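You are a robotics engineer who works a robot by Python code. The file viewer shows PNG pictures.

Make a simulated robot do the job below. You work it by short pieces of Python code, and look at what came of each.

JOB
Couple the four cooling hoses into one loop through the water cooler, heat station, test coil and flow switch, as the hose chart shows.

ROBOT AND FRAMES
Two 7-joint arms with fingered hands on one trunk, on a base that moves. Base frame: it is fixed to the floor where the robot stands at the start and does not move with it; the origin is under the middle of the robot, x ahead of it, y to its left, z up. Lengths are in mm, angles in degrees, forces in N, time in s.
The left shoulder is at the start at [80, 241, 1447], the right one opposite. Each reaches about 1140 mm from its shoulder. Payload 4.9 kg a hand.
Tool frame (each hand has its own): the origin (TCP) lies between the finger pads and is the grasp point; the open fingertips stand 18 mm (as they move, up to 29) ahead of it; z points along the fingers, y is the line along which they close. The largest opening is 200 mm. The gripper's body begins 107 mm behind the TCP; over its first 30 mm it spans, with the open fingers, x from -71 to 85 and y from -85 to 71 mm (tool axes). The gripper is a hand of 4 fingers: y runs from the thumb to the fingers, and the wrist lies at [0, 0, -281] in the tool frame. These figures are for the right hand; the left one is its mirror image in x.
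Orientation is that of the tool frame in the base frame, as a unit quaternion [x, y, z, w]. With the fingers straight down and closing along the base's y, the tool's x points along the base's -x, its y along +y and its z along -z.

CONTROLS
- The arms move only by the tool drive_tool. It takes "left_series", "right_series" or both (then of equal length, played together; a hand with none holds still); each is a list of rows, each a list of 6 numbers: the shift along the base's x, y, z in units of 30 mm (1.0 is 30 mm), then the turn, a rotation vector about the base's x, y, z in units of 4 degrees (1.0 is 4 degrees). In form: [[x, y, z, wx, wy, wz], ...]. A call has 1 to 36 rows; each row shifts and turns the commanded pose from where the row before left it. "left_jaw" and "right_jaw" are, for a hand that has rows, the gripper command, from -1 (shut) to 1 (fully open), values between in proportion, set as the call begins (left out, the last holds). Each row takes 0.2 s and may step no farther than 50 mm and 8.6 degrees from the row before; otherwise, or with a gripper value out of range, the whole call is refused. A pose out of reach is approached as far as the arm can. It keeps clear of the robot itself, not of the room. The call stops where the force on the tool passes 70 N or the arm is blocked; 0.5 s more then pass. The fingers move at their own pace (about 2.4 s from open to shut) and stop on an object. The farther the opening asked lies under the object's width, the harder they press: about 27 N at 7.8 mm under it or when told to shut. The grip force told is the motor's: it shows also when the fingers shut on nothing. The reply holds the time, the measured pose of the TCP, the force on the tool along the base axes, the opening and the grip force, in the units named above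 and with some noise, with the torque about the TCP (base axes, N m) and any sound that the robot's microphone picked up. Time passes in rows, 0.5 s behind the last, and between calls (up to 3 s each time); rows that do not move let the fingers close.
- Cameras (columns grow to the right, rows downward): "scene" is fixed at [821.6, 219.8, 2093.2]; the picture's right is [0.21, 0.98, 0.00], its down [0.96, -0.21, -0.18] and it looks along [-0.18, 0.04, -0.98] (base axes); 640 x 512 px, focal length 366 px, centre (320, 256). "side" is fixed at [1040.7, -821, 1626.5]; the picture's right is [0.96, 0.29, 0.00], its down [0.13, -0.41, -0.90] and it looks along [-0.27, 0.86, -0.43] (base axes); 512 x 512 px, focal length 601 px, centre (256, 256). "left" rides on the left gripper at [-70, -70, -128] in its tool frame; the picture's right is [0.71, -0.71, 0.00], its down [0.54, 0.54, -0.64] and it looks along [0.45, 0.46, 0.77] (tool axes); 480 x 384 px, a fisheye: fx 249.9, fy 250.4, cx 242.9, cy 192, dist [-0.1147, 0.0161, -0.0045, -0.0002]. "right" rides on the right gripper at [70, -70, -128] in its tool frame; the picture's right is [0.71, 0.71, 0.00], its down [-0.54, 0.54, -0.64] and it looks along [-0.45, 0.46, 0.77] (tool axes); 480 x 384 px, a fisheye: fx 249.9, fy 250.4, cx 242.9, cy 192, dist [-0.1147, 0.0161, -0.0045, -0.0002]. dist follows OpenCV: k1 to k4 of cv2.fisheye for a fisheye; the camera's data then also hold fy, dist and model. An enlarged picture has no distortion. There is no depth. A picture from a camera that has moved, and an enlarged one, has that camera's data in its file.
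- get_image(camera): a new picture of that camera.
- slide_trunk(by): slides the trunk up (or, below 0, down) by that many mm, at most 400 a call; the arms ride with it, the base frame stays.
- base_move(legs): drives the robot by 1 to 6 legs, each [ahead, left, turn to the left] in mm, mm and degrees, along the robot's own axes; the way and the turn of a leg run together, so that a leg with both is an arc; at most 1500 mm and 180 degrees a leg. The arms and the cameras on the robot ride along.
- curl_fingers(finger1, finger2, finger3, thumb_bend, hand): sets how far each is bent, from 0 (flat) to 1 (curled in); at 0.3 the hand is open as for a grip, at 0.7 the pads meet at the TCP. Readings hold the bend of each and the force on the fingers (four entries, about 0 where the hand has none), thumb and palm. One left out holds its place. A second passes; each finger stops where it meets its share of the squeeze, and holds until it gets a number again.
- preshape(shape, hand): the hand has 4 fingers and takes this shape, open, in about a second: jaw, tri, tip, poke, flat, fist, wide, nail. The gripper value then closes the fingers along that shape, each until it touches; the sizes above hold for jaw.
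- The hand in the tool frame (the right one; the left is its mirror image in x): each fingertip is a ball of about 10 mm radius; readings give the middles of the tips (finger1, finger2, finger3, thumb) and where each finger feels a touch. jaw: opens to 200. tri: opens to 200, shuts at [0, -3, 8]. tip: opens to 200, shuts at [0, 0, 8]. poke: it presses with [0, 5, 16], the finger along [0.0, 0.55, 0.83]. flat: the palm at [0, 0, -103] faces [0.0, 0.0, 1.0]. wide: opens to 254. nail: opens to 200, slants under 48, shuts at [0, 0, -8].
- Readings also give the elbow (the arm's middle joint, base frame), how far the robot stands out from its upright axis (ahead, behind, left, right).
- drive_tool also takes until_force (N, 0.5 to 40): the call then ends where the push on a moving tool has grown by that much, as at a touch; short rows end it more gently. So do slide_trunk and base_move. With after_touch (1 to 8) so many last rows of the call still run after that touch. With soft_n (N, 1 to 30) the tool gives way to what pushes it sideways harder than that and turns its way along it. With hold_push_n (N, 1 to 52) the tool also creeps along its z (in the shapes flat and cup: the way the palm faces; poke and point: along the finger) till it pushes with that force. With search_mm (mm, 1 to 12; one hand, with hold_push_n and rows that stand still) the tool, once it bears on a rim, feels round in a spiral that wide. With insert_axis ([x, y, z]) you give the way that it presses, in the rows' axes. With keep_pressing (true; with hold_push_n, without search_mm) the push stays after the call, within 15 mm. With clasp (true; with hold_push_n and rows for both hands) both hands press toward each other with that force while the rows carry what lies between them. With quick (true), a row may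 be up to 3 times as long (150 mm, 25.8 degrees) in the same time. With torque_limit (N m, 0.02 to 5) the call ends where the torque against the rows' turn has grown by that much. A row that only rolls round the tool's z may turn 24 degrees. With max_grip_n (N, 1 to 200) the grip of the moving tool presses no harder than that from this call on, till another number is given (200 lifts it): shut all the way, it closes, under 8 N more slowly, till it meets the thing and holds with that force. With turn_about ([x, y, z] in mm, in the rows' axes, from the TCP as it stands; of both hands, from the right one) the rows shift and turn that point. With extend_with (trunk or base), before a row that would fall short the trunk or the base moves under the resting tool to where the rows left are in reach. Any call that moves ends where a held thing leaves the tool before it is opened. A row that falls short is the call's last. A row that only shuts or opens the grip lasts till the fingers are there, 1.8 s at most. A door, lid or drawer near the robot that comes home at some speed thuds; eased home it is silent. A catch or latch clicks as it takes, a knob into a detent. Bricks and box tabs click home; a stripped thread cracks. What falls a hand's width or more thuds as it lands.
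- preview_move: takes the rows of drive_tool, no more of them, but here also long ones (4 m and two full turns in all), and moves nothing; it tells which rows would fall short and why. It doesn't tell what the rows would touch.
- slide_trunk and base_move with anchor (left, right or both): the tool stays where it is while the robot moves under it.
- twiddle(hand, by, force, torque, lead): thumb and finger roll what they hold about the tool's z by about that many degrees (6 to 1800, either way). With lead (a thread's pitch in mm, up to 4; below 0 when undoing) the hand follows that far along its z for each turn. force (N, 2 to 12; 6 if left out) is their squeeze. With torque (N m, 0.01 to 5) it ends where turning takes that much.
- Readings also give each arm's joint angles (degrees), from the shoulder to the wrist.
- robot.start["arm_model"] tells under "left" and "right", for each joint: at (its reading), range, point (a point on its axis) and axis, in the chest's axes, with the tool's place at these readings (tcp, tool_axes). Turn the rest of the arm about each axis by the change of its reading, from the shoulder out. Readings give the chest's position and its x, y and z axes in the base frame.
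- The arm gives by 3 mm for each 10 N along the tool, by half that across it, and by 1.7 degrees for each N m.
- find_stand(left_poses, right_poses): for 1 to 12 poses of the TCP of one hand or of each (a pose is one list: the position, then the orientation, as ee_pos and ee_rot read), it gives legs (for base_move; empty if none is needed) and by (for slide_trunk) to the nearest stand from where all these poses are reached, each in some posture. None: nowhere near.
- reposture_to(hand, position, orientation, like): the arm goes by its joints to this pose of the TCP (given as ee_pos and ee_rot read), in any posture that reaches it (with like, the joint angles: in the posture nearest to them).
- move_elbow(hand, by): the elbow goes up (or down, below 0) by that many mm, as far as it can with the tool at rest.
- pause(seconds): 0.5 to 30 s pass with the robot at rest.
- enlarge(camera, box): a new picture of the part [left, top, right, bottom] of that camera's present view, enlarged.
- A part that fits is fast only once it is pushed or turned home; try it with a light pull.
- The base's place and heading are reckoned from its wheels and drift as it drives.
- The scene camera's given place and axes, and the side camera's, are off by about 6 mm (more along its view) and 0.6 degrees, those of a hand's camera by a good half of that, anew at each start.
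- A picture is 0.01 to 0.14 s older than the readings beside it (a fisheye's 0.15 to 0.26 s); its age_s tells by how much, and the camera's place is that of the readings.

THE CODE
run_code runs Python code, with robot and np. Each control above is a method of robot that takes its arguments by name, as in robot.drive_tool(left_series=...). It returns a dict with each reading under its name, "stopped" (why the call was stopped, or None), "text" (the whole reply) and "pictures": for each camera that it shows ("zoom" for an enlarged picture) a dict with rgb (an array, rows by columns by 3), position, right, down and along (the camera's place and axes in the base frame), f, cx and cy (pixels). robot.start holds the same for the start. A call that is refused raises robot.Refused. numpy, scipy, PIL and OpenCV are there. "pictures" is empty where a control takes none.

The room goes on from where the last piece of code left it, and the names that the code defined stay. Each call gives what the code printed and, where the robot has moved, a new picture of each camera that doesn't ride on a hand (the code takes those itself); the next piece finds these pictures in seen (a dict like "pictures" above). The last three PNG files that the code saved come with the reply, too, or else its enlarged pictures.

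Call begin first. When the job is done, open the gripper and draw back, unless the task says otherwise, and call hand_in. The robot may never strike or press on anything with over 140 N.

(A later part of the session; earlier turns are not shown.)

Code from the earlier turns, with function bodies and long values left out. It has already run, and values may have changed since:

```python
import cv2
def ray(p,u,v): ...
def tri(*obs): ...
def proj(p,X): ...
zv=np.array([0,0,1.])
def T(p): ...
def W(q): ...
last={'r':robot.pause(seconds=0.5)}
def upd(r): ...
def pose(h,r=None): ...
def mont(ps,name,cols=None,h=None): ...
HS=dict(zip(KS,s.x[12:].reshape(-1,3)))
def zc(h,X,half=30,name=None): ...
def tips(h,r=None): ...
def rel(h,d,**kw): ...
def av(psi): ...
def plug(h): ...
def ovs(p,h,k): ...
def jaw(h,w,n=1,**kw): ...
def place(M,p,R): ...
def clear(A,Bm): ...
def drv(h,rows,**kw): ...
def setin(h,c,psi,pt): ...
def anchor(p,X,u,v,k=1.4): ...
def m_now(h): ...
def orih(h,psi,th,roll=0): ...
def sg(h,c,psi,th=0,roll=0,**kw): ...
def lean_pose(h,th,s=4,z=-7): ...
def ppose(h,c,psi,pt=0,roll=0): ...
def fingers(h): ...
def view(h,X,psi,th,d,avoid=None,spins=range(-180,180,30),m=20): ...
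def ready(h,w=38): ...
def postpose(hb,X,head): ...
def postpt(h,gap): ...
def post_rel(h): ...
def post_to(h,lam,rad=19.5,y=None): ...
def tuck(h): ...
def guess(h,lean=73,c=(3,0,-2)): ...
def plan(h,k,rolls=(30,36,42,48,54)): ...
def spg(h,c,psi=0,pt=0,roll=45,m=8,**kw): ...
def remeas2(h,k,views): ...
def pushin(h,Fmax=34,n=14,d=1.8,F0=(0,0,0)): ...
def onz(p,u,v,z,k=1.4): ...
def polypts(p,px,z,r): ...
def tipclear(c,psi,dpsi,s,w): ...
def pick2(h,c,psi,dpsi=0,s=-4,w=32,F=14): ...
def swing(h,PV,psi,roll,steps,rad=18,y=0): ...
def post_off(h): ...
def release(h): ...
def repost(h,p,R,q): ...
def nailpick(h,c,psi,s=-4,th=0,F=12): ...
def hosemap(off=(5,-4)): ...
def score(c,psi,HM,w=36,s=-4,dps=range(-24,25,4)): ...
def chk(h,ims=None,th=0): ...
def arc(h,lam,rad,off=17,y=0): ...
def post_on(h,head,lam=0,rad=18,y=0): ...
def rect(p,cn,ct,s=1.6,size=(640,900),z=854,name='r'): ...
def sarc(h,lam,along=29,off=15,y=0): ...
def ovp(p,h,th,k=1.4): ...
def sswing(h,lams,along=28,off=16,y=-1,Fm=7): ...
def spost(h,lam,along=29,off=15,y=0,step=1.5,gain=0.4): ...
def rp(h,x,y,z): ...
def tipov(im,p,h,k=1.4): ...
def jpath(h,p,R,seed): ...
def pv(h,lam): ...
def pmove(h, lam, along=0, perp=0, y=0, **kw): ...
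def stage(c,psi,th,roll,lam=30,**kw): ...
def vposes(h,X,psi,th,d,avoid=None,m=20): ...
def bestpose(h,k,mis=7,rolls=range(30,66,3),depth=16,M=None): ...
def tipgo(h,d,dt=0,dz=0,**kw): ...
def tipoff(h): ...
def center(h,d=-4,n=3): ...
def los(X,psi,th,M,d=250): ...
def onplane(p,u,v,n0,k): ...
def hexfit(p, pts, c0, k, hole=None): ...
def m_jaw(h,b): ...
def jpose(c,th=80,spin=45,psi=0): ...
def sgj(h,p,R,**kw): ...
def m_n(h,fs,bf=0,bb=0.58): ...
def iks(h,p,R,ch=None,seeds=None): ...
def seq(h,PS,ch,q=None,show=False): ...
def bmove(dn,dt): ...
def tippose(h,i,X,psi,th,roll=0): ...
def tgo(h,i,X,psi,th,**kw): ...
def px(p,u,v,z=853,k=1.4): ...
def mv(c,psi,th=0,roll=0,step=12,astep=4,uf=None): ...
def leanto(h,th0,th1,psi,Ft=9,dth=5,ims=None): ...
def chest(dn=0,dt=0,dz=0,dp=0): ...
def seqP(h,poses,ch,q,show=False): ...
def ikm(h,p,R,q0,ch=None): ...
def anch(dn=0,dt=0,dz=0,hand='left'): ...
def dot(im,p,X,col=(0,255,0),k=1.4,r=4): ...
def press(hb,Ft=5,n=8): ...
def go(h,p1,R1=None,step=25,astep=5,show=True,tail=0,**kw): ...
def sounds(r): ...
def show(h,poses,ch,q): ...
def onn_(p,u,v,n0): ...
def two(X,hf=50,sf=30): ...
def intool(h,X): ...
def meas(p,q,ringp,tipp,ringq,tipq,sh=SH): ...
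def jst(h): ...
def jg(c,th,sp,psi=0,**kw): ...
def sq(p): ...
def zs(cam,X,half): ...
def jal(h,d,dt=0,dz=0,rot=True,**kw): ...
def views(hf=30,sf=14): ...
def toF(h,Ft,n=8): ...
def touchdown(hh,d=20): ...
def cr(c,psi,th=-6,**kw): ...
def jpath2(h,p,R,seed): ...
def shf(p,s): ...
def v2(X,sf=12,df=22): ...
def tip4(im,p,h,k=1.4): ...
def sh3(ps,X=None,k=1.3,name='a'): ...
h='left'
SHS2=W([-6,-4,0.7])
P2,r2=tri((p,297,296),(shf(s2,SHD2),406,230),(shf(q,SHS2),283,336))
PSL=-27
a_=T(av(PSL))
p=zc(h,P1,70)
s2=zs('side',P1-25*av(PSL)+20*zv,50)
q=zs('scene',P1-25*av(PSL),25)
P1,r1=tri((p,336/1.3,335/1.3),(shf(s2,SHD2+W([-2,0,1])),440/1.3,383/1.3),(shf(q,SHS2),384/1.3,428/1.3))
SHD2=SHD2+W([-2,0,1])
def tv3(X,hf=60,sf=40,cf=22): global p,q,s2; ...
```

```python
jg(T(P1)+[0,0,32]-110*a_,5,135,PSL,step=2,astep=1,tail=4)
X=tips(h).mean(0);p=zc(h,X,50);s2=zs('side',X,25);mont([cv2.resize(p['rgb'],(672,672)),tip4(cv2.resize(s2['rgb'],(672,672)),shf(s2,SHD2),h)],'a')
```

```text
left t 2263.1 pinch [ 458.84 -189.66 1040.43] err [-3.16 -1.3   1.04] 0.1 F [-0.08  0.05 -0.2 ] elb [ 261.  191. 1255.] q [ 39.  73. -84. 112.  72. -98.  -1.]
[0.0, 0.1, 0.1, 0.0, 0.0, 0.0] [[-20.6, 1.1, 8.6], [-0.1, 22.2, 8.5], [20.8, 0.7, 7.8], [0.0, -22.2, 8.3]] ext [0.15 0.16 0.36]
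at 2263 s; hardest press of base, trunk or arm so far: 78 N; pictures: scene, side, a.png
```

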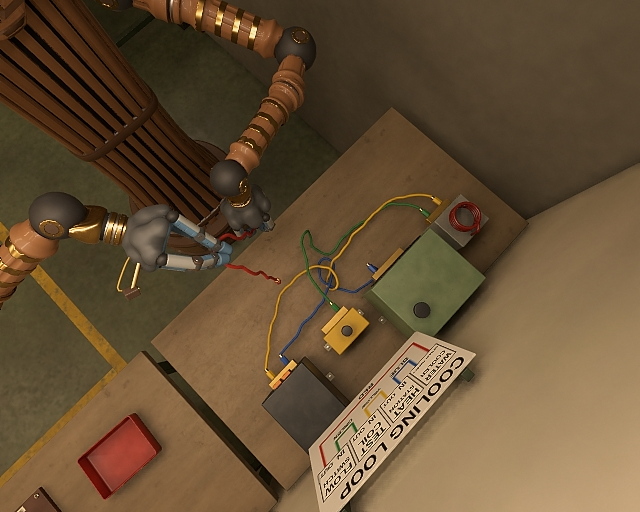

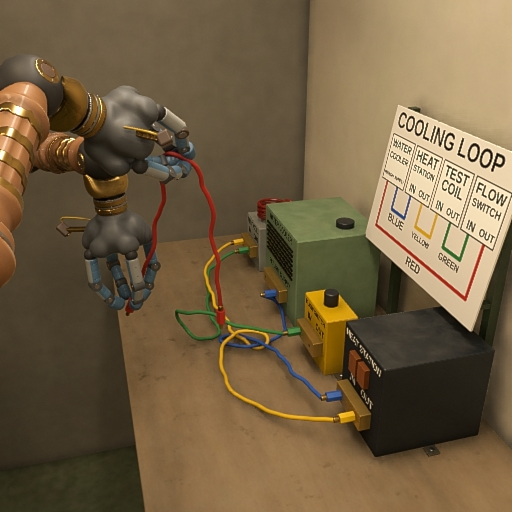

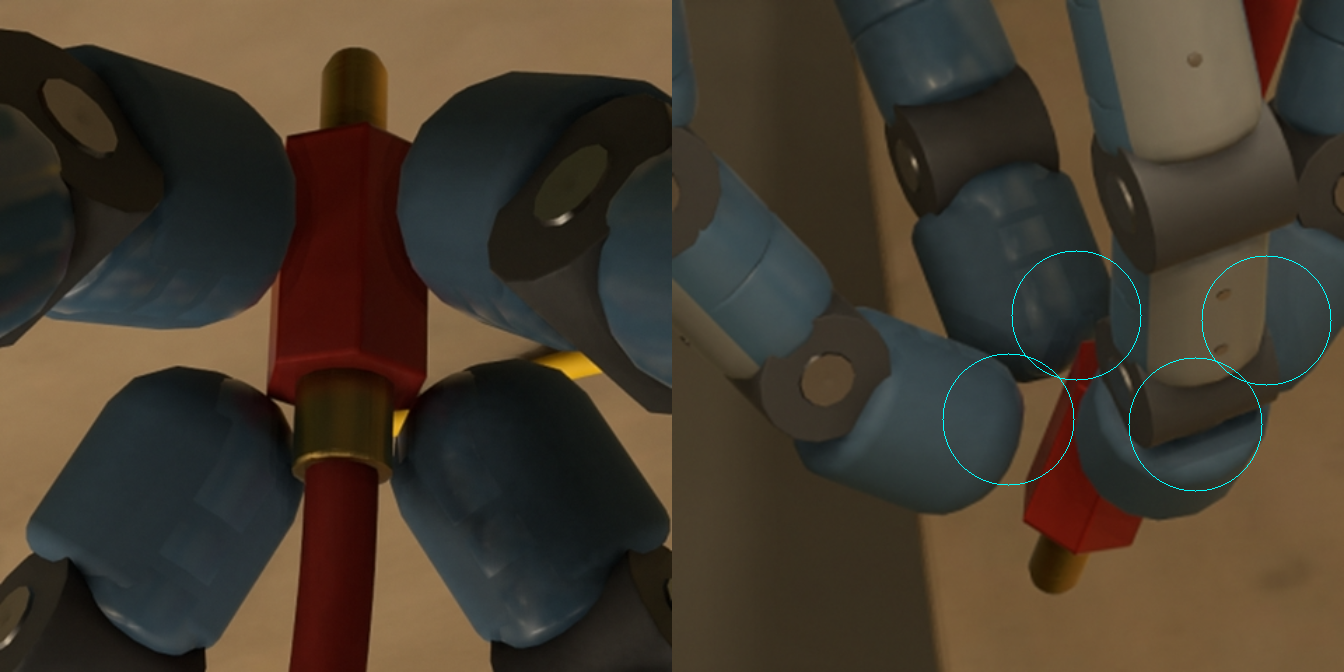

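```python
s2a=anchor(s2,tips(h).mean(0),*(proj(shf(s2,SHD2),tips(h).mean(0))*1.4+[-38,15]))
def meas2(p,q,ringp,tipp,tipq,L=52):
    tip,r2=tri((p,tipp[0]/1.4,tipp[1]/1.4),(q,tipq[0]/1.4,tipq[1]/1.4));o,d=ray(p,ringp[0]/1.4,ringp[1]/1.4)
    b=(tip-o)@d;dd=np.sqrt(max(0,L*L-np.sum((tip-o-b*d)**2)));ring=o+(b-dd)*d
    a=(tip-ring)/np.linalg.norm(tip-ring);c=ring+24*a;R=pose(h)[1]
    print('res',r2.round(1),'centre in tool',intool(h,c),'axis',R.T@a,'angle',np.degrees(np.arccos((R.T@a)[2])).round(1),'world',T(c),T(a));return c,a
c,a=meas2(p,s2a,(343,462),(354,55),(383,588))
drv(h,[[0]*6]*12,left_jaw=-1,max_grip_n=5);jst(h)
drv(h,[[0]*6]*5,left_jaw=-1,max_grip_n=200);jst(h);print(last['r']['left_gripper_width'])
X=tips(h).mean(0);p=zc(h,X,50);s2=zs('side',X,25);mont([cv2.resize(p['rgb'],(672,672)),tip4(cv2.resize(s2['rgb'],(672,672)),shf(s2,SHD2),h)],'a')
```

```text
camera shift [-10.85   4.22   6.74]
res [1.7 1.7] centre in tool [-4.38 -3.2  19.01] axis [-0.22 -0.29  0.93] angle 21.3 world [ 454.6  -188.39 1029.39] [-0.22  0.17 -0.96]
[4.0, 5.6, 3.8, 0.0, 2.4, 0.0] [[-13.4, 0.3, 7.7], [-0.5, 18.2, 8.5], [16.3, -0.8, 8.0], [0.2, -13.3, 7.7]] ext [ 0.12 -0.14  0.23]
[20.4, 22.3, 19.5, 0.0, 21.3, 0.0] [[-12.4, -1.4, 7.6], [1.0, 16.3, 8.2], [14.5, -0.9, 7.3], [0.5, -10.9, 6.5]] ext [ 0.25 -0.11  0.14]
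11.1
at 2267 s; hardest press of base, trunk or arm so far: 78 N; pictures: scene, side, a.png
```

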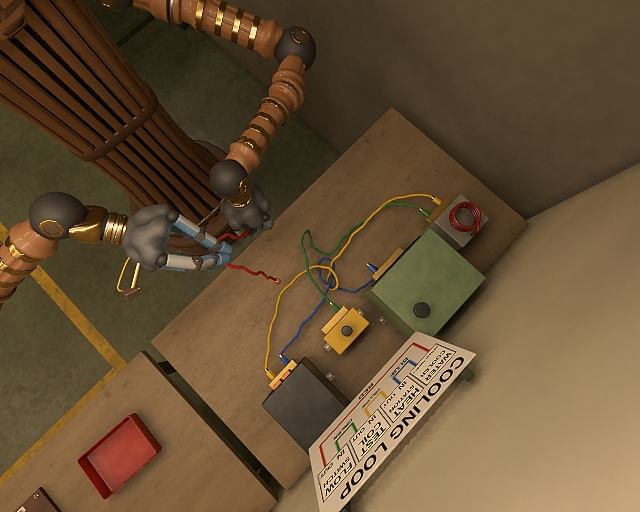

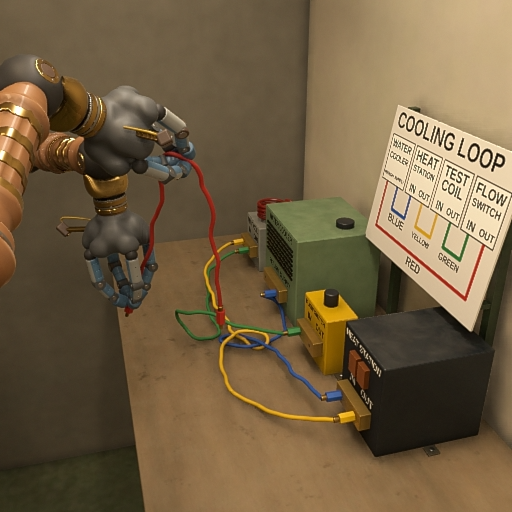

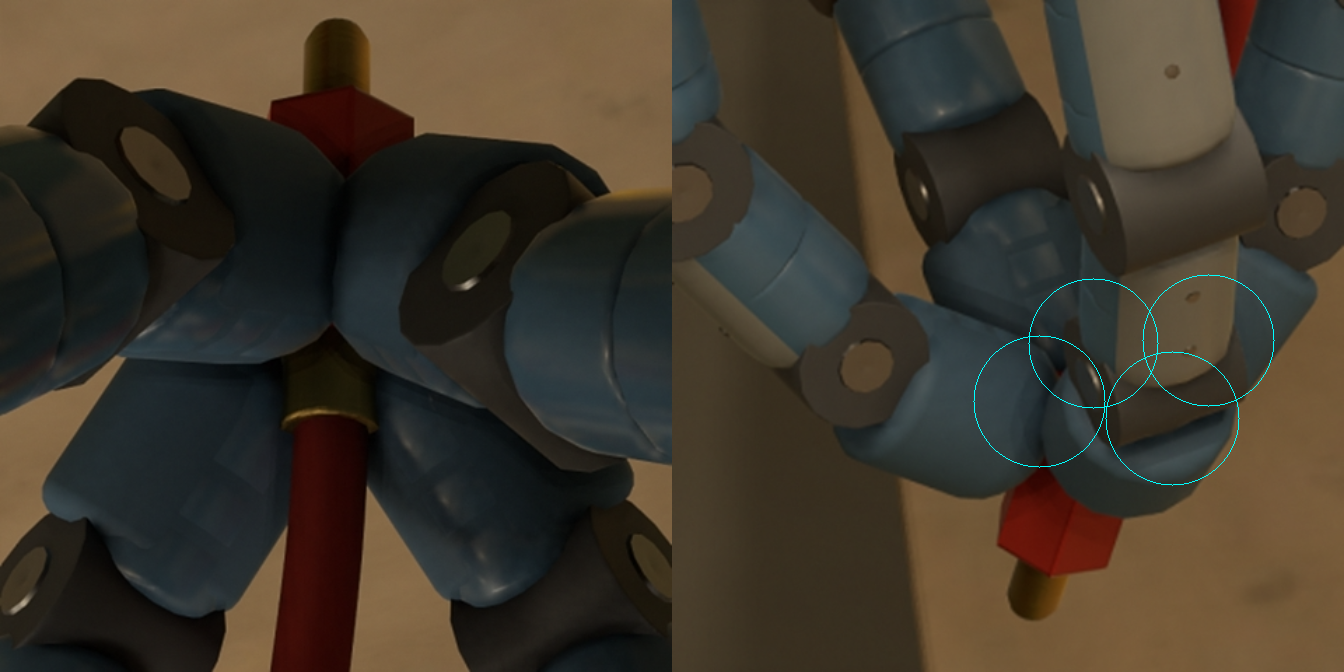

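```python
SHD2=W([-10.85,4.22,6.74]);s2a=shf(s2,SHD2)
c,a=meas2(p,s2a,(330,415),(337,27),(362,612))
jaw(h,24,6,max_grip_n=5)
jg(T(P1)+[0,0,25]-110*a_,4,135,PSL,step=2,astep=1,tail=3)
X=tips(h).mean(0);p0=zc(h,X,50)
drv(h,[[0]*6]*12,left_jaw=-1,max_grip_n=5);jst(h)
drv(h,[[0]*6]*5,left_jaw=-1,max_grip_n=200);jst(h);print(last['r']['left_gripper_width'])
X=tips(h).mean(0);p=zc(h,X,50);s2=zs('side',X,25);mont([cv2.resize(p['rgb'],(672,672)),tip4(cv2.resize(s2['rgb'],(672,672)),shf(s2,SHD2),h),p0],'a')
```

```text
res [1.7 1.7] centre in tool [-6.81 -4.55 19.72] axis [-0.18 -0.24  0.95] angle 17.7 world [ 451.93 -187.9  1028.54] [-0.17  0.13 -0.98]
left t 2270.5 pinch [ 459.33 -190.25 1035.14] err [-2.78 -1.56  2.33] 0.1 F [0.07 1.03 0.3 ] elb [ 267.  190. 1254.] q [ 39.  73. -84. 110.  72. -99.  -2.]
[0.0, 0.1, 0.0, 0.1, 0.0, 0.1] [[-21.1, -0.7, 8.5], [0.2, 21.9, 8.1], [21.8, -0.1, 7.4], [-0.2, -21.1, 7.9]] ext [-0.28  0.35 -0.21]
[0.1, 0.0, 0.0, 0.0, 0.1, 0.0] [[-11.6, 0.9, 9.9], [-0.4, 11.1, 9.2], [10.6, 1.5, 10.3], [0.1, -9.0, 9.3]] ext [-0.05 -0.1  -0.04]
[0.1, 0.1, 0.0, 0.0, 0.0, 0.0] [[-10.1, 1.6, 9.1], [0.0, 9.0, 8.5], [10.3, 0.7, 9.5], [0.6, -7.8, 8.1]] ext [-0.01  0.07  0.1 ]
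0.2
at 2276 s; hardest press of base, trunk or arm so far: 78 N; pictures: scene, side
```

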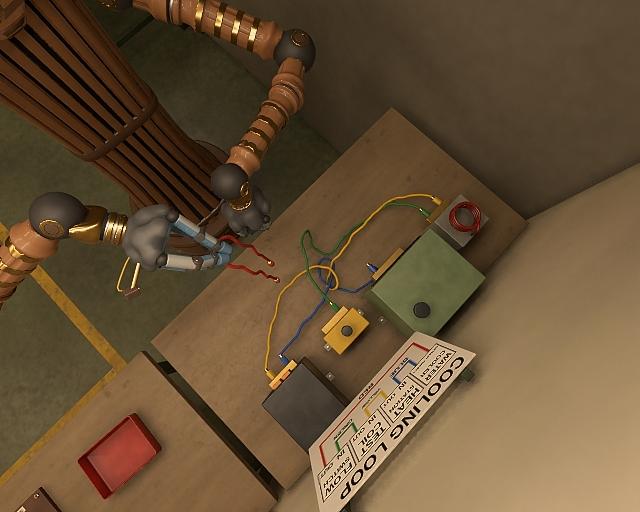

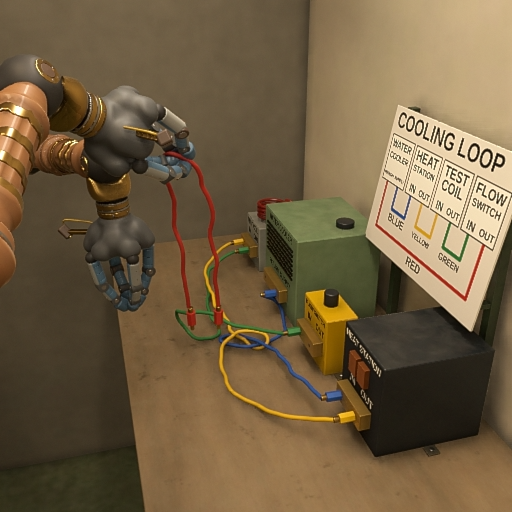

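```python
jaw(h,62,8,max_grip_n=200)
jg(T(P1)-110*a_+[0,0,35],30,135,PSL,step=12,astep=3)
jg(T(P1)-65*a_+[0,0,35],30,135,PSL,step=12,tail=3)
upd(robot.pause(seconds=3))
SHD2=W([-16.6,2.2,6.2])
p=zc(h,P1,70);s2=zs('side',P1-25*av(PSL)+20*zv,50);q=zs('scene',P1-25*av(PSL),25);sh3([p,shf(s2,SHD2),shf(q,SHS2)],P1)
```

```text
left t 2283.7 pinch [ 458.76 -189.04 1043.19] err [-3.65 -0.92  0.19] 0.2 F [-0.03 -0.22 -0.4 ] elb [ 187.  256. 1200.] q [ 52.  66. -90. 129.  49. -84.   2.]
[0.1, 0.0, 0.0, 0.0, 0.0, 0.0] [[-41.1, -0.2, 8.2], [0.7, 40.8, 7.6], [40.3, 0.4, 8.1], [0.3, -40.9, 8.3]] ext [-0.03 -0.22 -0.4 ]
left t 2285.3 pinch [ 499.72 -210.02 1043.37] err [-2.77 -1.5   0.39] 0.1 F [ 0.25  0.2  -0.1 ] elb [ 212.  231. 1204.] q [ 48.  67. -87. 122.  50. -83.  -0.]
[0.1, 0.1, 0.1, 0.0, 0.1, 0.1] [[-41.1, -0.2, 8.2], [0.7, 40.8, 7.6], [40.3, 0.4, 8.1], [0.3, -40.9, 8.3]] ext [ 0.33 -0.23  0.01]
at 2288 s; hardest press of base, trunk or arm so far: 78 N; pictures: scene, side, a.png
```

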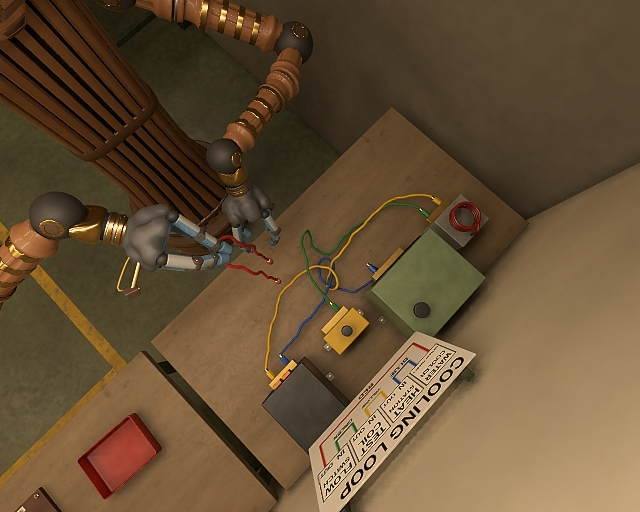

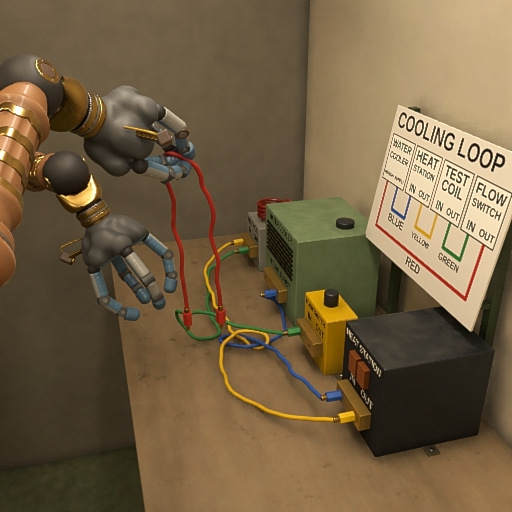

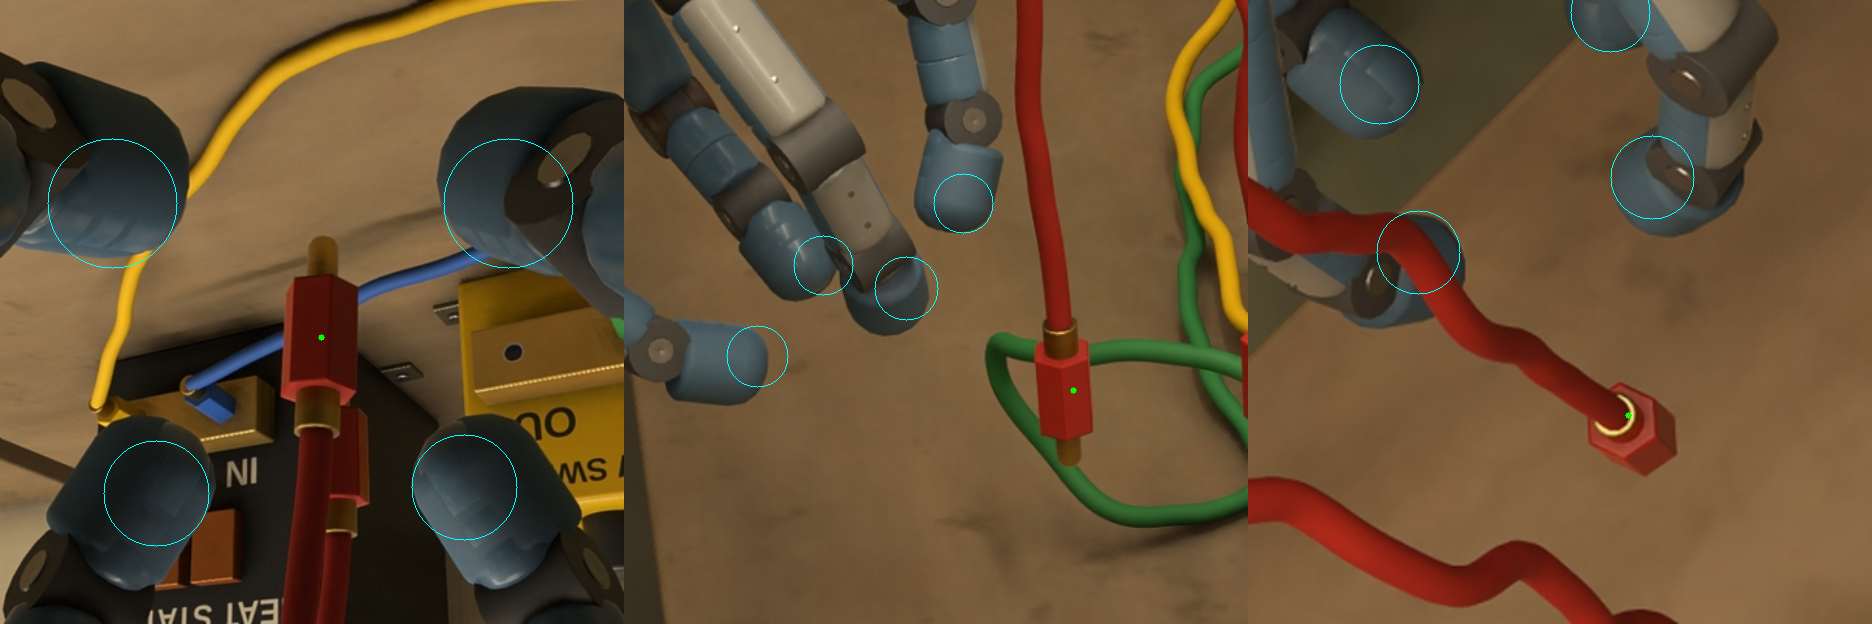

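```python
jg(T(P1)+[0,1,26]-2*a_,30,135,PSL,step=6,tail=2)
jaw(h,24,7,max_grip_n=5)
jg(T(P1)+[0,1,5]+1*a_,28,135,PSL,step=4,tail=1)
jg(T(P1)+[0,1,9]-50*a_,19,135,PSL,step=6,astep=2,tail=1)
jg(T(P1)+[0,1,22]-110*a_,7,135,PSL,step=6,astep=2,tail=1)
jg(T(P1)+[0,1,26]-110*a_,5,135,PSL,step=2,astep=1,tail=4)
SHD2=W([-10.85,4.22,6.74])
X=tips(h).mean(0);p=zc(h,X,50);s2=zs('side',X,25);mont([cv2.resize(p['rgb'],(672,672)),tip4(cv2.resize(s2['rgb'],(672,672)),shf(s2,SHD2),h)],'a')
```

```text
left t 2291.0 pinch [ 556.17 -238.22 1033.57] err [-2.46 -2.09 -0.41] 0.1 F [-0.    0.36 -0.7 ] elb [ 247.  194. 1214.] q [ 41.  68. -86. 112.  50. -80.  -2.]
[0.0, 0.0, 0.0, 0.1, 0.0, 0.0] [[-41.1, -0.2, 8.2], [0.7, 40.8, 7.6], [40.3, 0.4, 8.1], [0.3, -40.9, 8.3]] ext [ 0.25  0.21 -0.14]
left t 2295.3 pinch [ 558.5  -237.71 1012.56] err [-2.22 -0.02  0.15] 0.5 F [ 0.66  0.29 -0.7 ] elb [ 245.  189. 1210.] q [ 40.  67. -86. 110.  50. -80.  -3.]
[0.0, 0.1, 0.1, 0.1, 0.0, 0.1] [[-20.9, -0.1, 8.2], [-0.5, 22.0, 8.0], [22.0, -0.3, 7.7], [-0.2, -22.4, 8.5]] ext [ 0.66  0.29 -0.7 ]
left t 2297.5 pinch [ 513.01 -216.1  1017.78] err [-2.19 -1.58  1.35] 0.3 F [0.61 0.2  0.  ] elb [ 246.  195. 1226.] q [ 41.  69. -86. 112.  59. -87.  -3.]
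[0.0, 0.1, 0.0, 0.0, 0.0, 0.1] [[-20.9, -0.1, 8.2], [-0.5, 22.0, 8.0], [22.0, -0.3, 7.7], [-0.2, -22.4, 8.5]] ext [0.61 0.2  0.  ]
left t 2300.1 pinch [ 458.19 -186.93 1029.67] err [-3.5   0.34  0.17] 0.4 F [ 0.67 -0.44  0.1 ] elb [ 255.  201. 1242.] q [ 41.  71. -84. 113.  69. -97.  -2.]
[0.0, 0.1, 0.1, 0.0, 0.0, 0.0] [[-20.9, -0.1, 8.2], [-0.5, 22.0, 8.0], [22.0, -0.3, 7.7], [-0.2, -22.4, 8.5]] ext [ 0.67 -0.44  0.1 ]
left t 2301.6 pinch [ 459.74 -187.12 1034.55] err [-1.94  0.13  1.04] 0.3 F [ 0.3   0.28 -0.6 ] elb [ 257.  191. 1246.] q [ 40.  72. -84. 112.  71. -98.  -2.]
[0.0, 0.1, 0.0, 0.0, 0.1, 0.0] [[-20.9, -0.1, 8.2], [-0.5, 22.0, 8.0], [22.0, -0.3, 7.7], [-0.2, -22.4, 8.5]] ext [-0.08  0.02  0.07]
at 2302 s; hardest press of base, trunk or arm so far: 78 N; pictures: scene, side, a.png
```

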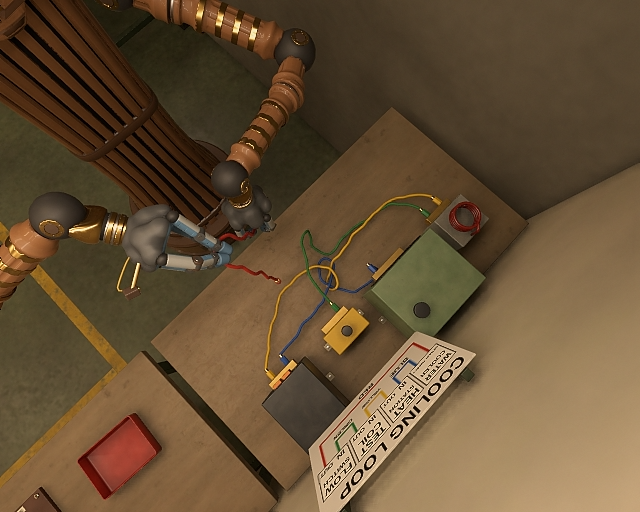

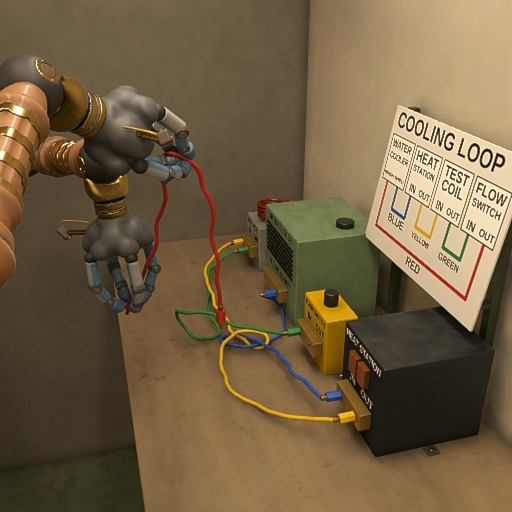

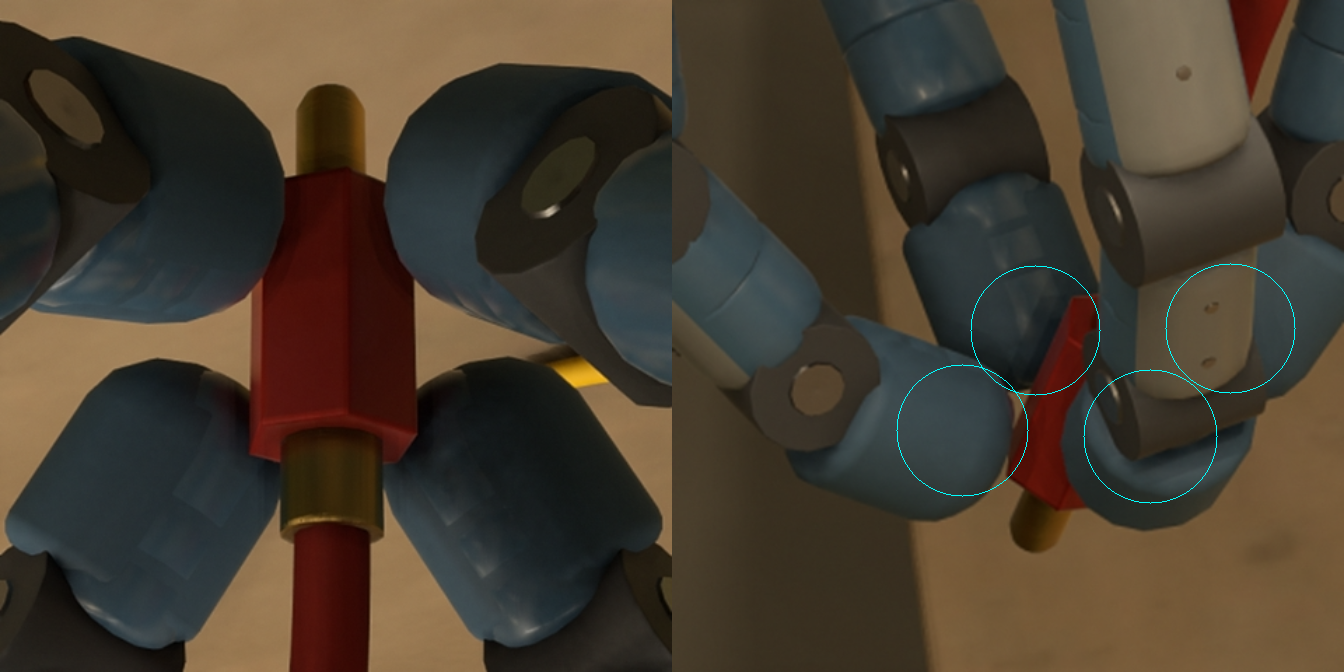

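```python
c,a=meas2(p,shf(s2,SHD2),(332,522),(330,92),(362,545))
rel(h,[0,0,1.2],step=1,tail=1,show=False)
drv(h,[[0]*6]*12,left_jaw=-1,max_grip_n=5);jst(h)
drv(h,[[0]*6]*5,left_jaw=-1,max_grip_n=200);jst(h);print(last['r']['left_gripper_width'])
X=tips(h).mean(0);p=zc(h,X,50);s2=zs('side',X,25);mont([cv2.resize(p['rgb'],(672,672)),tip4(cv2.resize(s2['rgb'],(672,672)),shf(s2,SHD2),h)],'a')
```

```text
res [1.1 1.1] centre in tool [-4.92 -2.2  10.36] axis [-0.25 -0.27  0.93] angle 21.9 world [ 454.96 -186.72 1032.02] [-0.25  0.15 -0.96]
[2.4, 3.2, 3.7, 0.0, 2.5, 0.0] [[-17.7, -0.7, 8.3], [-0.2, 17.5, 7.9], [17.5, -0.6, 7.8], [0.2, -15.8, 7.6]] ext [ 0.11  0.08 -0.12]
[15.5, 16.1, 14.7, 0.0, 14.3, 0.0] [[-16.3, -0.1, 7.5], [-1.2, 17.2, 8.1], [15.9, -1.9, 7.1], [-0.5, -13.8, 6.7]] ext [ 0.24 -0.06  0.06]
15.3
at 2307 s; hardest press of base, trunk or arm so far: 78 N; pictures: scene, side, a.png
```

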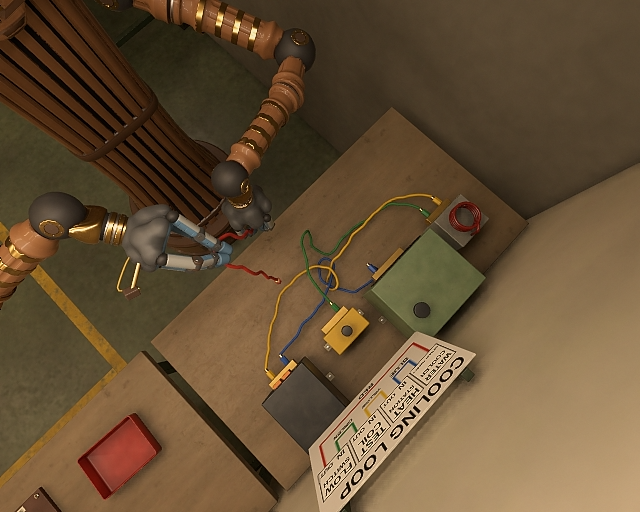

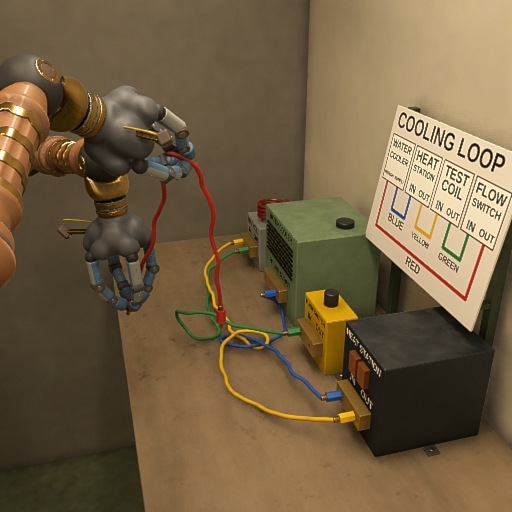

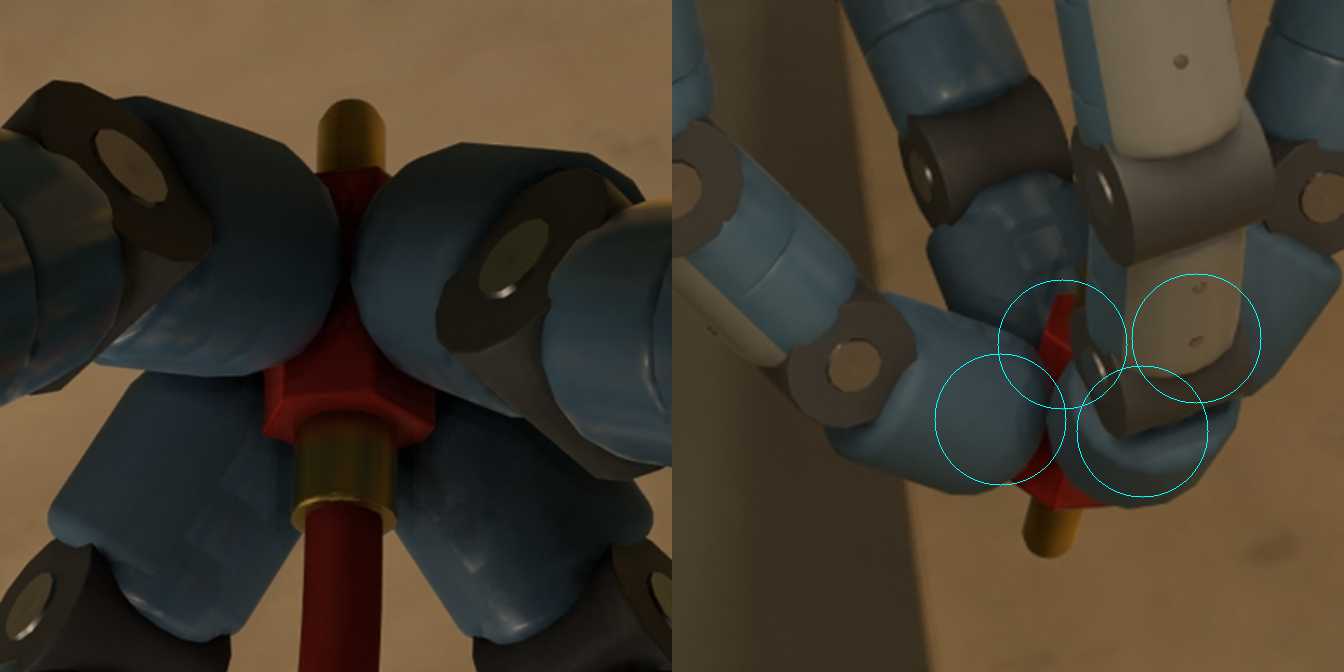

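```python
c,a=meas2(p,shf(s2,SHD2),(343,512),(351,105),(376,550))
aa=T(a);setin(h,c,np.degrees(np.arctan2(aa[1],aa[0])),np.degrees(np.arcsin(aa[2])));CUR='flowOUT'
h='right';jg([530,-360,1250],60,-45,35,step=12)
h='left';jg([480,-230,1030],5,170,PSL,step=12)
h='right';jg([500,-440,1180],60,-45,35,step=8)
jg([480,-480,1080],58,-45,35,step=10)
jg([490,-480,1000],55,-45,35,step=10,tail=2)
h='left';print(clear(place(m_now('left'),*pose('left')),place(m_now('right'),*pose('right'))))
s2=zs('side',W([560,-380,950]),120);q=zs('scene',W([560,-380,950]),70);mont([s2,q],'a')
```

```text
res [0.6 0.6] centre in tool [-4.81 -2.48 10.03] axis [-0.22 -0.25  0.94] angle 19.5 world [ 456.19 -187.81 1032.24] [-0.2   0.14 -0.97]
in hand [-4.81 -2.48 10.03] [-0.22 -0.25  0.94] lean 77.0
right t 2310.0 pinch [ 531.69 -364.87 1251.57] err [-0.19 -3.47  1.3 ] 0.0 F [0.58 0.34 0.1 ] elb [ 153. -862. 1260.] q [ 56.  73. -78. 131.  49. -60. -96.]
[0.0, 0.0, 0.1, 0.0, 0.0, 0.0] [[14.5, 2.4, 8.7], [2.2, 5.8, 7.9], [-7.4, 0.5, 11.6], [0.1, -9.8, 9.1]] ext [0.58 0.34 0.1 ]
left t 2312.4 pinch [ 478.18 -232.5  1031.44] err [-0.77 -1.48  0.63] 0.1 F [0.02 0.58 0.3 ] elb [ 286.  156. 1274.] q [ 34.  76. -86. 106.  74. -94. -35.]
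[18.2, 18.3, 17.1, 0.0, 15.0, 0.0] [[-16.3, -0.1, 7.5], [-0.8, 16.4, 7.6], [16.1, -3.1, 6.7], [-0.5, -13.8, 6.7]] ext [0.02 0.58 0.3 ]
right t 2315.8 pinch [ 501.13 -442.53 1180.38] err [-0.74 -1.17  0.1 ] 0.3 F [-0.71 -1.09  0.5 ] elb [  48. -904. 1215.] q [  71.   68.  -87.  134.   49.  -52. -106.]
[0.0, 0.1, 0.1, 0.0, 0.0, 0.0] [[14.5, 2.4, 8.7], [2.2, 5.8, 7.9], [-6.8, -0.6, 12.1], [0.1, -9.8, 9.1]] ext [-0.71 -1.09  0.5 ]
right t 2319.2 pinch [ 483.11 -483.7  1077.28] err [ 0.62 -2.64 -2.64] 0.3 F [-0.21 -1.06 -0.1 ] elb [ -18. -908. 1182.] q [  81.   64. -100.  132.   46.  -44. -114.]
[0.0, 0.0, 0.1, 0.0, 0.0, 0.0] [[14.5, 2.4, 8.7], [2.2, 5.8, 7.9], [-6.8, -0.6, 12.1], [0.1, -10.1, 10.6]] ext [-0.21 -1.06 -0.1 ]
right t 2321.4 pinch [ 491.65 -483.12 1001.75] err [-1.07 -1.97  1.51] 0.3 F [-0.48 -1.48  0.2 ] elb [ -18. -892. 1149.] q [  80.   60. -106.  126.   42.  -42. -117.]
[0.0, 0.0, 0.0, 0.0, 0.0, 0.0] [[14.5, 2.4, 8.7], [2.2, 5.8, 7.9], [-6.8, -0.6, 12.1], [-0.3, -10.9, 10.4]] ext [-0.61 -1.53  0.  ]
149.27117499435175
at 2322 s; hardest press of base, trunk or arm so far: 78 N; pictures: scene, side, a.png
```

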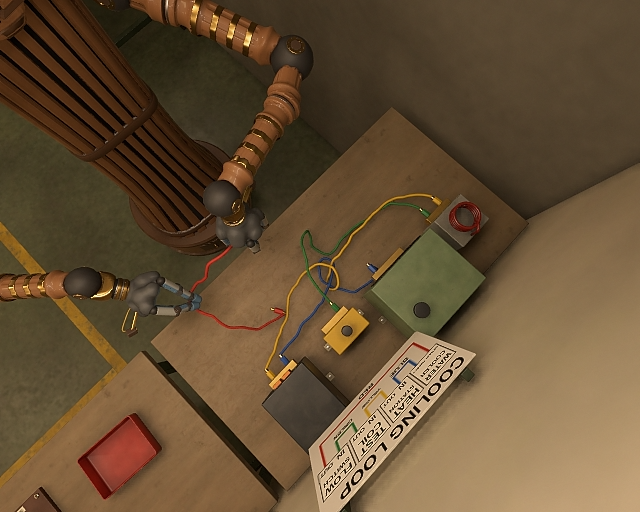

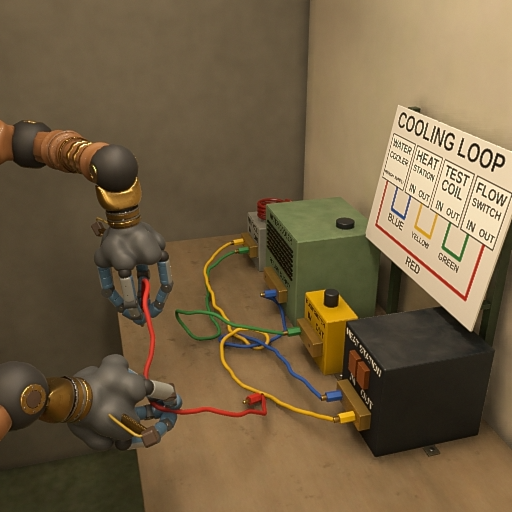

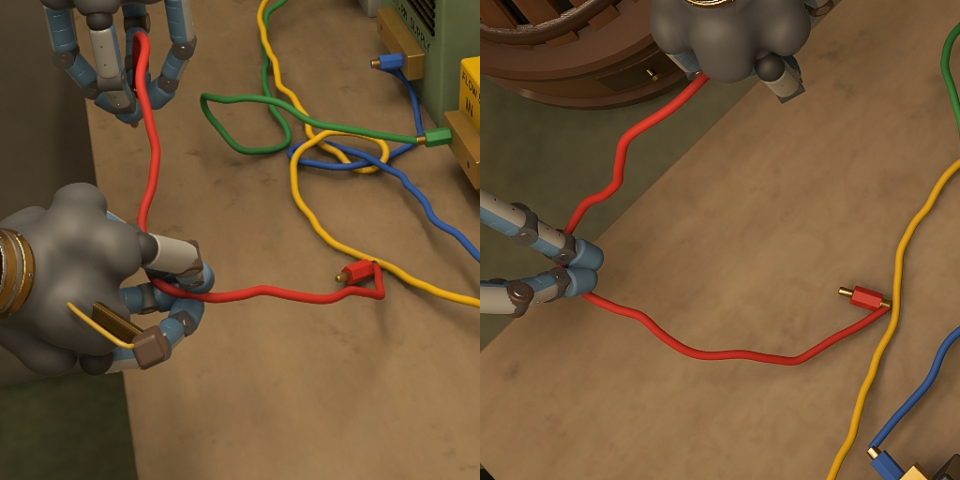

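```python
h='right';jg([520,-470,975],55,-45,30,step=10)
h='left'
jg([510,-240,1030],10,235,0,step=12)
jg([570,-250,1020],28,275,0,step=12)
h='right';jg([555,-460,960],55,-45,25,step=10)
h='left'
jg([650,-255,1000],52,315,0,step=12)
jg([730,-255,955],71,315,0,step=10,tail=3)
print(clear(place(m_now('left'),*pose('left')),place(m_now('right'),*pose('right'))),plug(h)[1:])
X=plug(h)[0];p=zc(h,X,60);s2=zs('side',W([680,-320,930]),110);q=zs('scene',W([680,-320,930]),60);mont([p,s2,q],'a')
```

```text
right t 2324.2 pinch [ 520.08 -470.03  977.17] err [-2.52  1.28  1.91] 0.2 F [-0.24 -0.92 -0.3 ] elb [  -5. -861. 1112.] q [  77.   54. -105.  122.   34.  -45. -113.]
[0.0, 0.1, 0.1, 0.0, 0.1, 0.0] [[13.2, 2.2, 8.6], [2.2, 5.8, 7.9], [-6.8, -0.6, 12.1], [-0.3, -10.9, 10.4]] ext [-0.24 -0.92 -0.3 ]
left t 2327.0 pinch [ 508.71 -241.65 1030.64] err [-0.48 -1.16  0.22] 0.4 F [0.19 0.47 0.6 ] elb [ 300.  147. 1310.] q [ 31.  80. -90. 104.  71. -89. -71.]
[16.3, 17.4, 16.1, 0.0, 14.6, 0.0] [[-16.2, 0.1, 6.7], [-0.9, 15.8, 7.6], [15.2, -4.1, 7.2], [0.8, -14.1, 7.3]] ext [0.19 0.47 0.6 ]
left t 2329.3 pinch [ 567.53 -251.88 1019.44] err [-0.99 -1.42 -0.06] 0.4 F [0.58 0.34 0.7 ] elb [ 304.  140. 1348.] q [  30.   86. -100.  106.   56.  -77. -101.]
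[16.4, 17.7, 16.8, 0.1, 14.2, 0.0] [[-16.2, 0.1, 6.7], [0.4, 17.0, 8.2], [15.2, -4.1, 7.2], [0.8, -14.1, 7.3]] ext [0.58 0.34 0.7 ]
right t 2330.5 pinch [ 554.26 -463.    958.93] err [-2.3  -0.57 -2.19] 0.5 F [-0.27 -0.78  0.  ] elb [  22. -826. 1085.] q [  72.   49. -101.  118.   28.  -49. -109.]
[0.0, 0.0, 0.0, 0.0, 0.0, 0.1] [[13.6, 2.9, 9.4], [2.6, 4.5, 6.9], [-6.8, -0.6, 12.1], [-0.2, -10.3, 8.4]] ext [-0.27 -0.78  0.  ]
left t 2333.0 pinch [ 646.88 -254.44 1000.34] err [-1.98 -0.05  1.37] 0.6 F [-0.03  0.5   1.  ] elb [ 325.  102. 1373.] q [  24.   91. -117.  104.   27.  -68. -118.]
[16.9, 18.6, 16.5, 0.1, 14.4, 0.0] [[-16.6, 1.1, 6.6], [0.4, 17.0, 8.2], [15.2, -4.1, 7.2], [0.8, -14.1, 7.3]] ext [-0.03  0.5   1.  ]
left t 2336.2 pinch [ 727.79 -254.19  955.4 ] err [-1.36 -0.32  1.6 ] 0.5 F [ 0.08 -0.05  0.1 ] elb [ 323.   65. 1286.] q [  20.   81. -123.   88.   -1.  -68. -106.]
[16.1, 19.3, 16.3, 0.0, 14.4, 0.0] [[-14.7, 0.8, 6.9], [0.4, 17.0, 8.2], [15.2, -4.1, 7.2], [-0.1, -13.5, 7.0]] ext [0.6  0.18 0.04]
112.52961747093639 (np.float64(-1.5549080165099158), np.float64(-0.05093109138934133))
at 2337 s; hardest press of base, trunk or arm so far: 78 N; pictures: scene, side, a.png
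```

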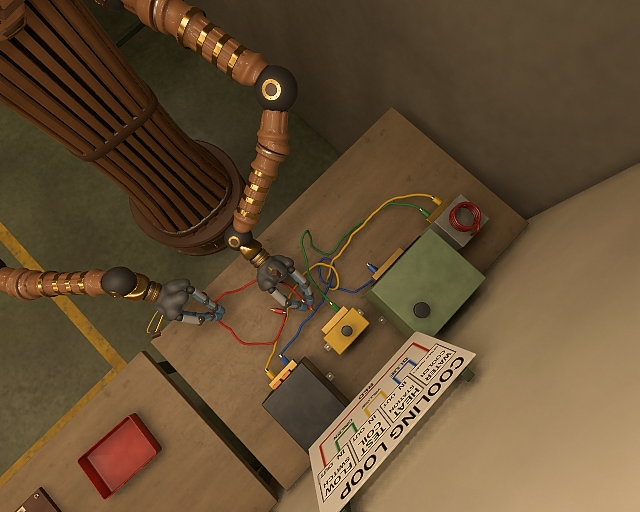

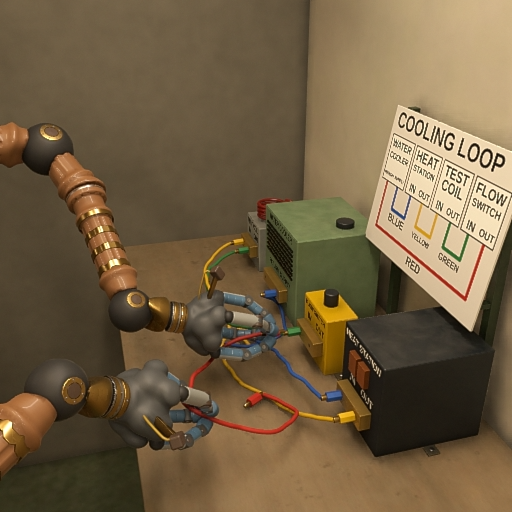

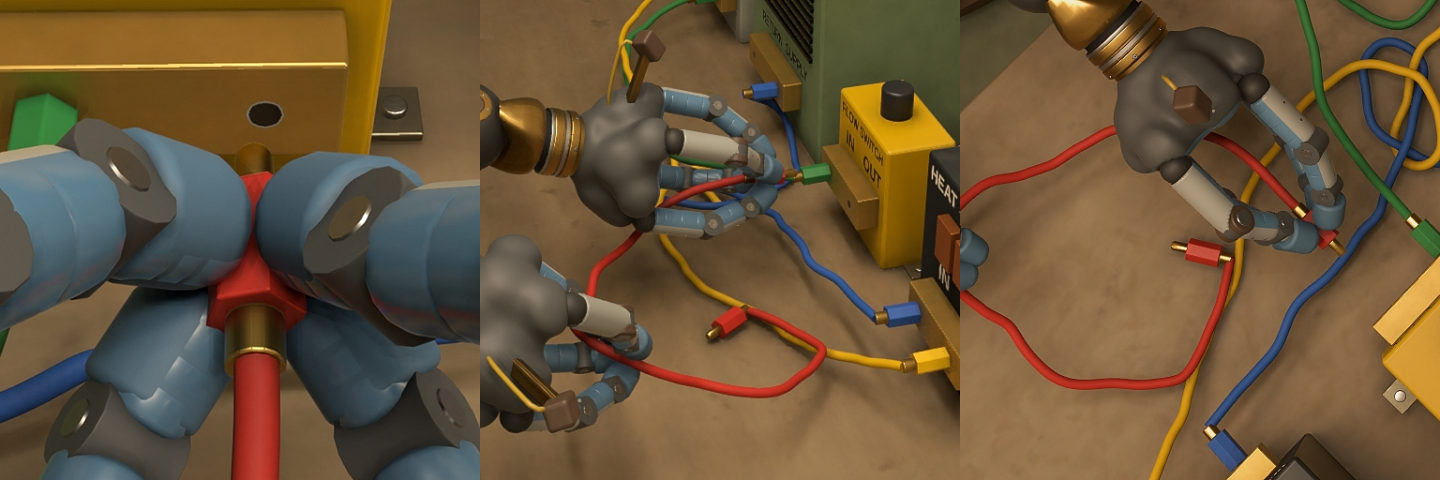

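```python
Hh=onz(p,265,114.5,907,k=1);print('hole',T(Hh),'stored',T(HS[CUR]))
X=plug(h)[0]
p=zc(h,(X+Hh)/2,60);s2=zs('side',X+W([55,0,-15]),45);q=zs('scene',X+W([55,20,-15]),25)
mont([cv2.resize(s2['rgb'],(672,672)),cv2.resize(q['rgb'],(672,672))],'a');mont([ovs(p,h,CUR)],'b')
```

```text
hole [ 820.97 -256.71  907.  ] stored [ 822.   -255.53  907.  ]
at 2340 s; hardest press of base, trunk or arm so far: 78 N; pictures: a.png, b.png
```

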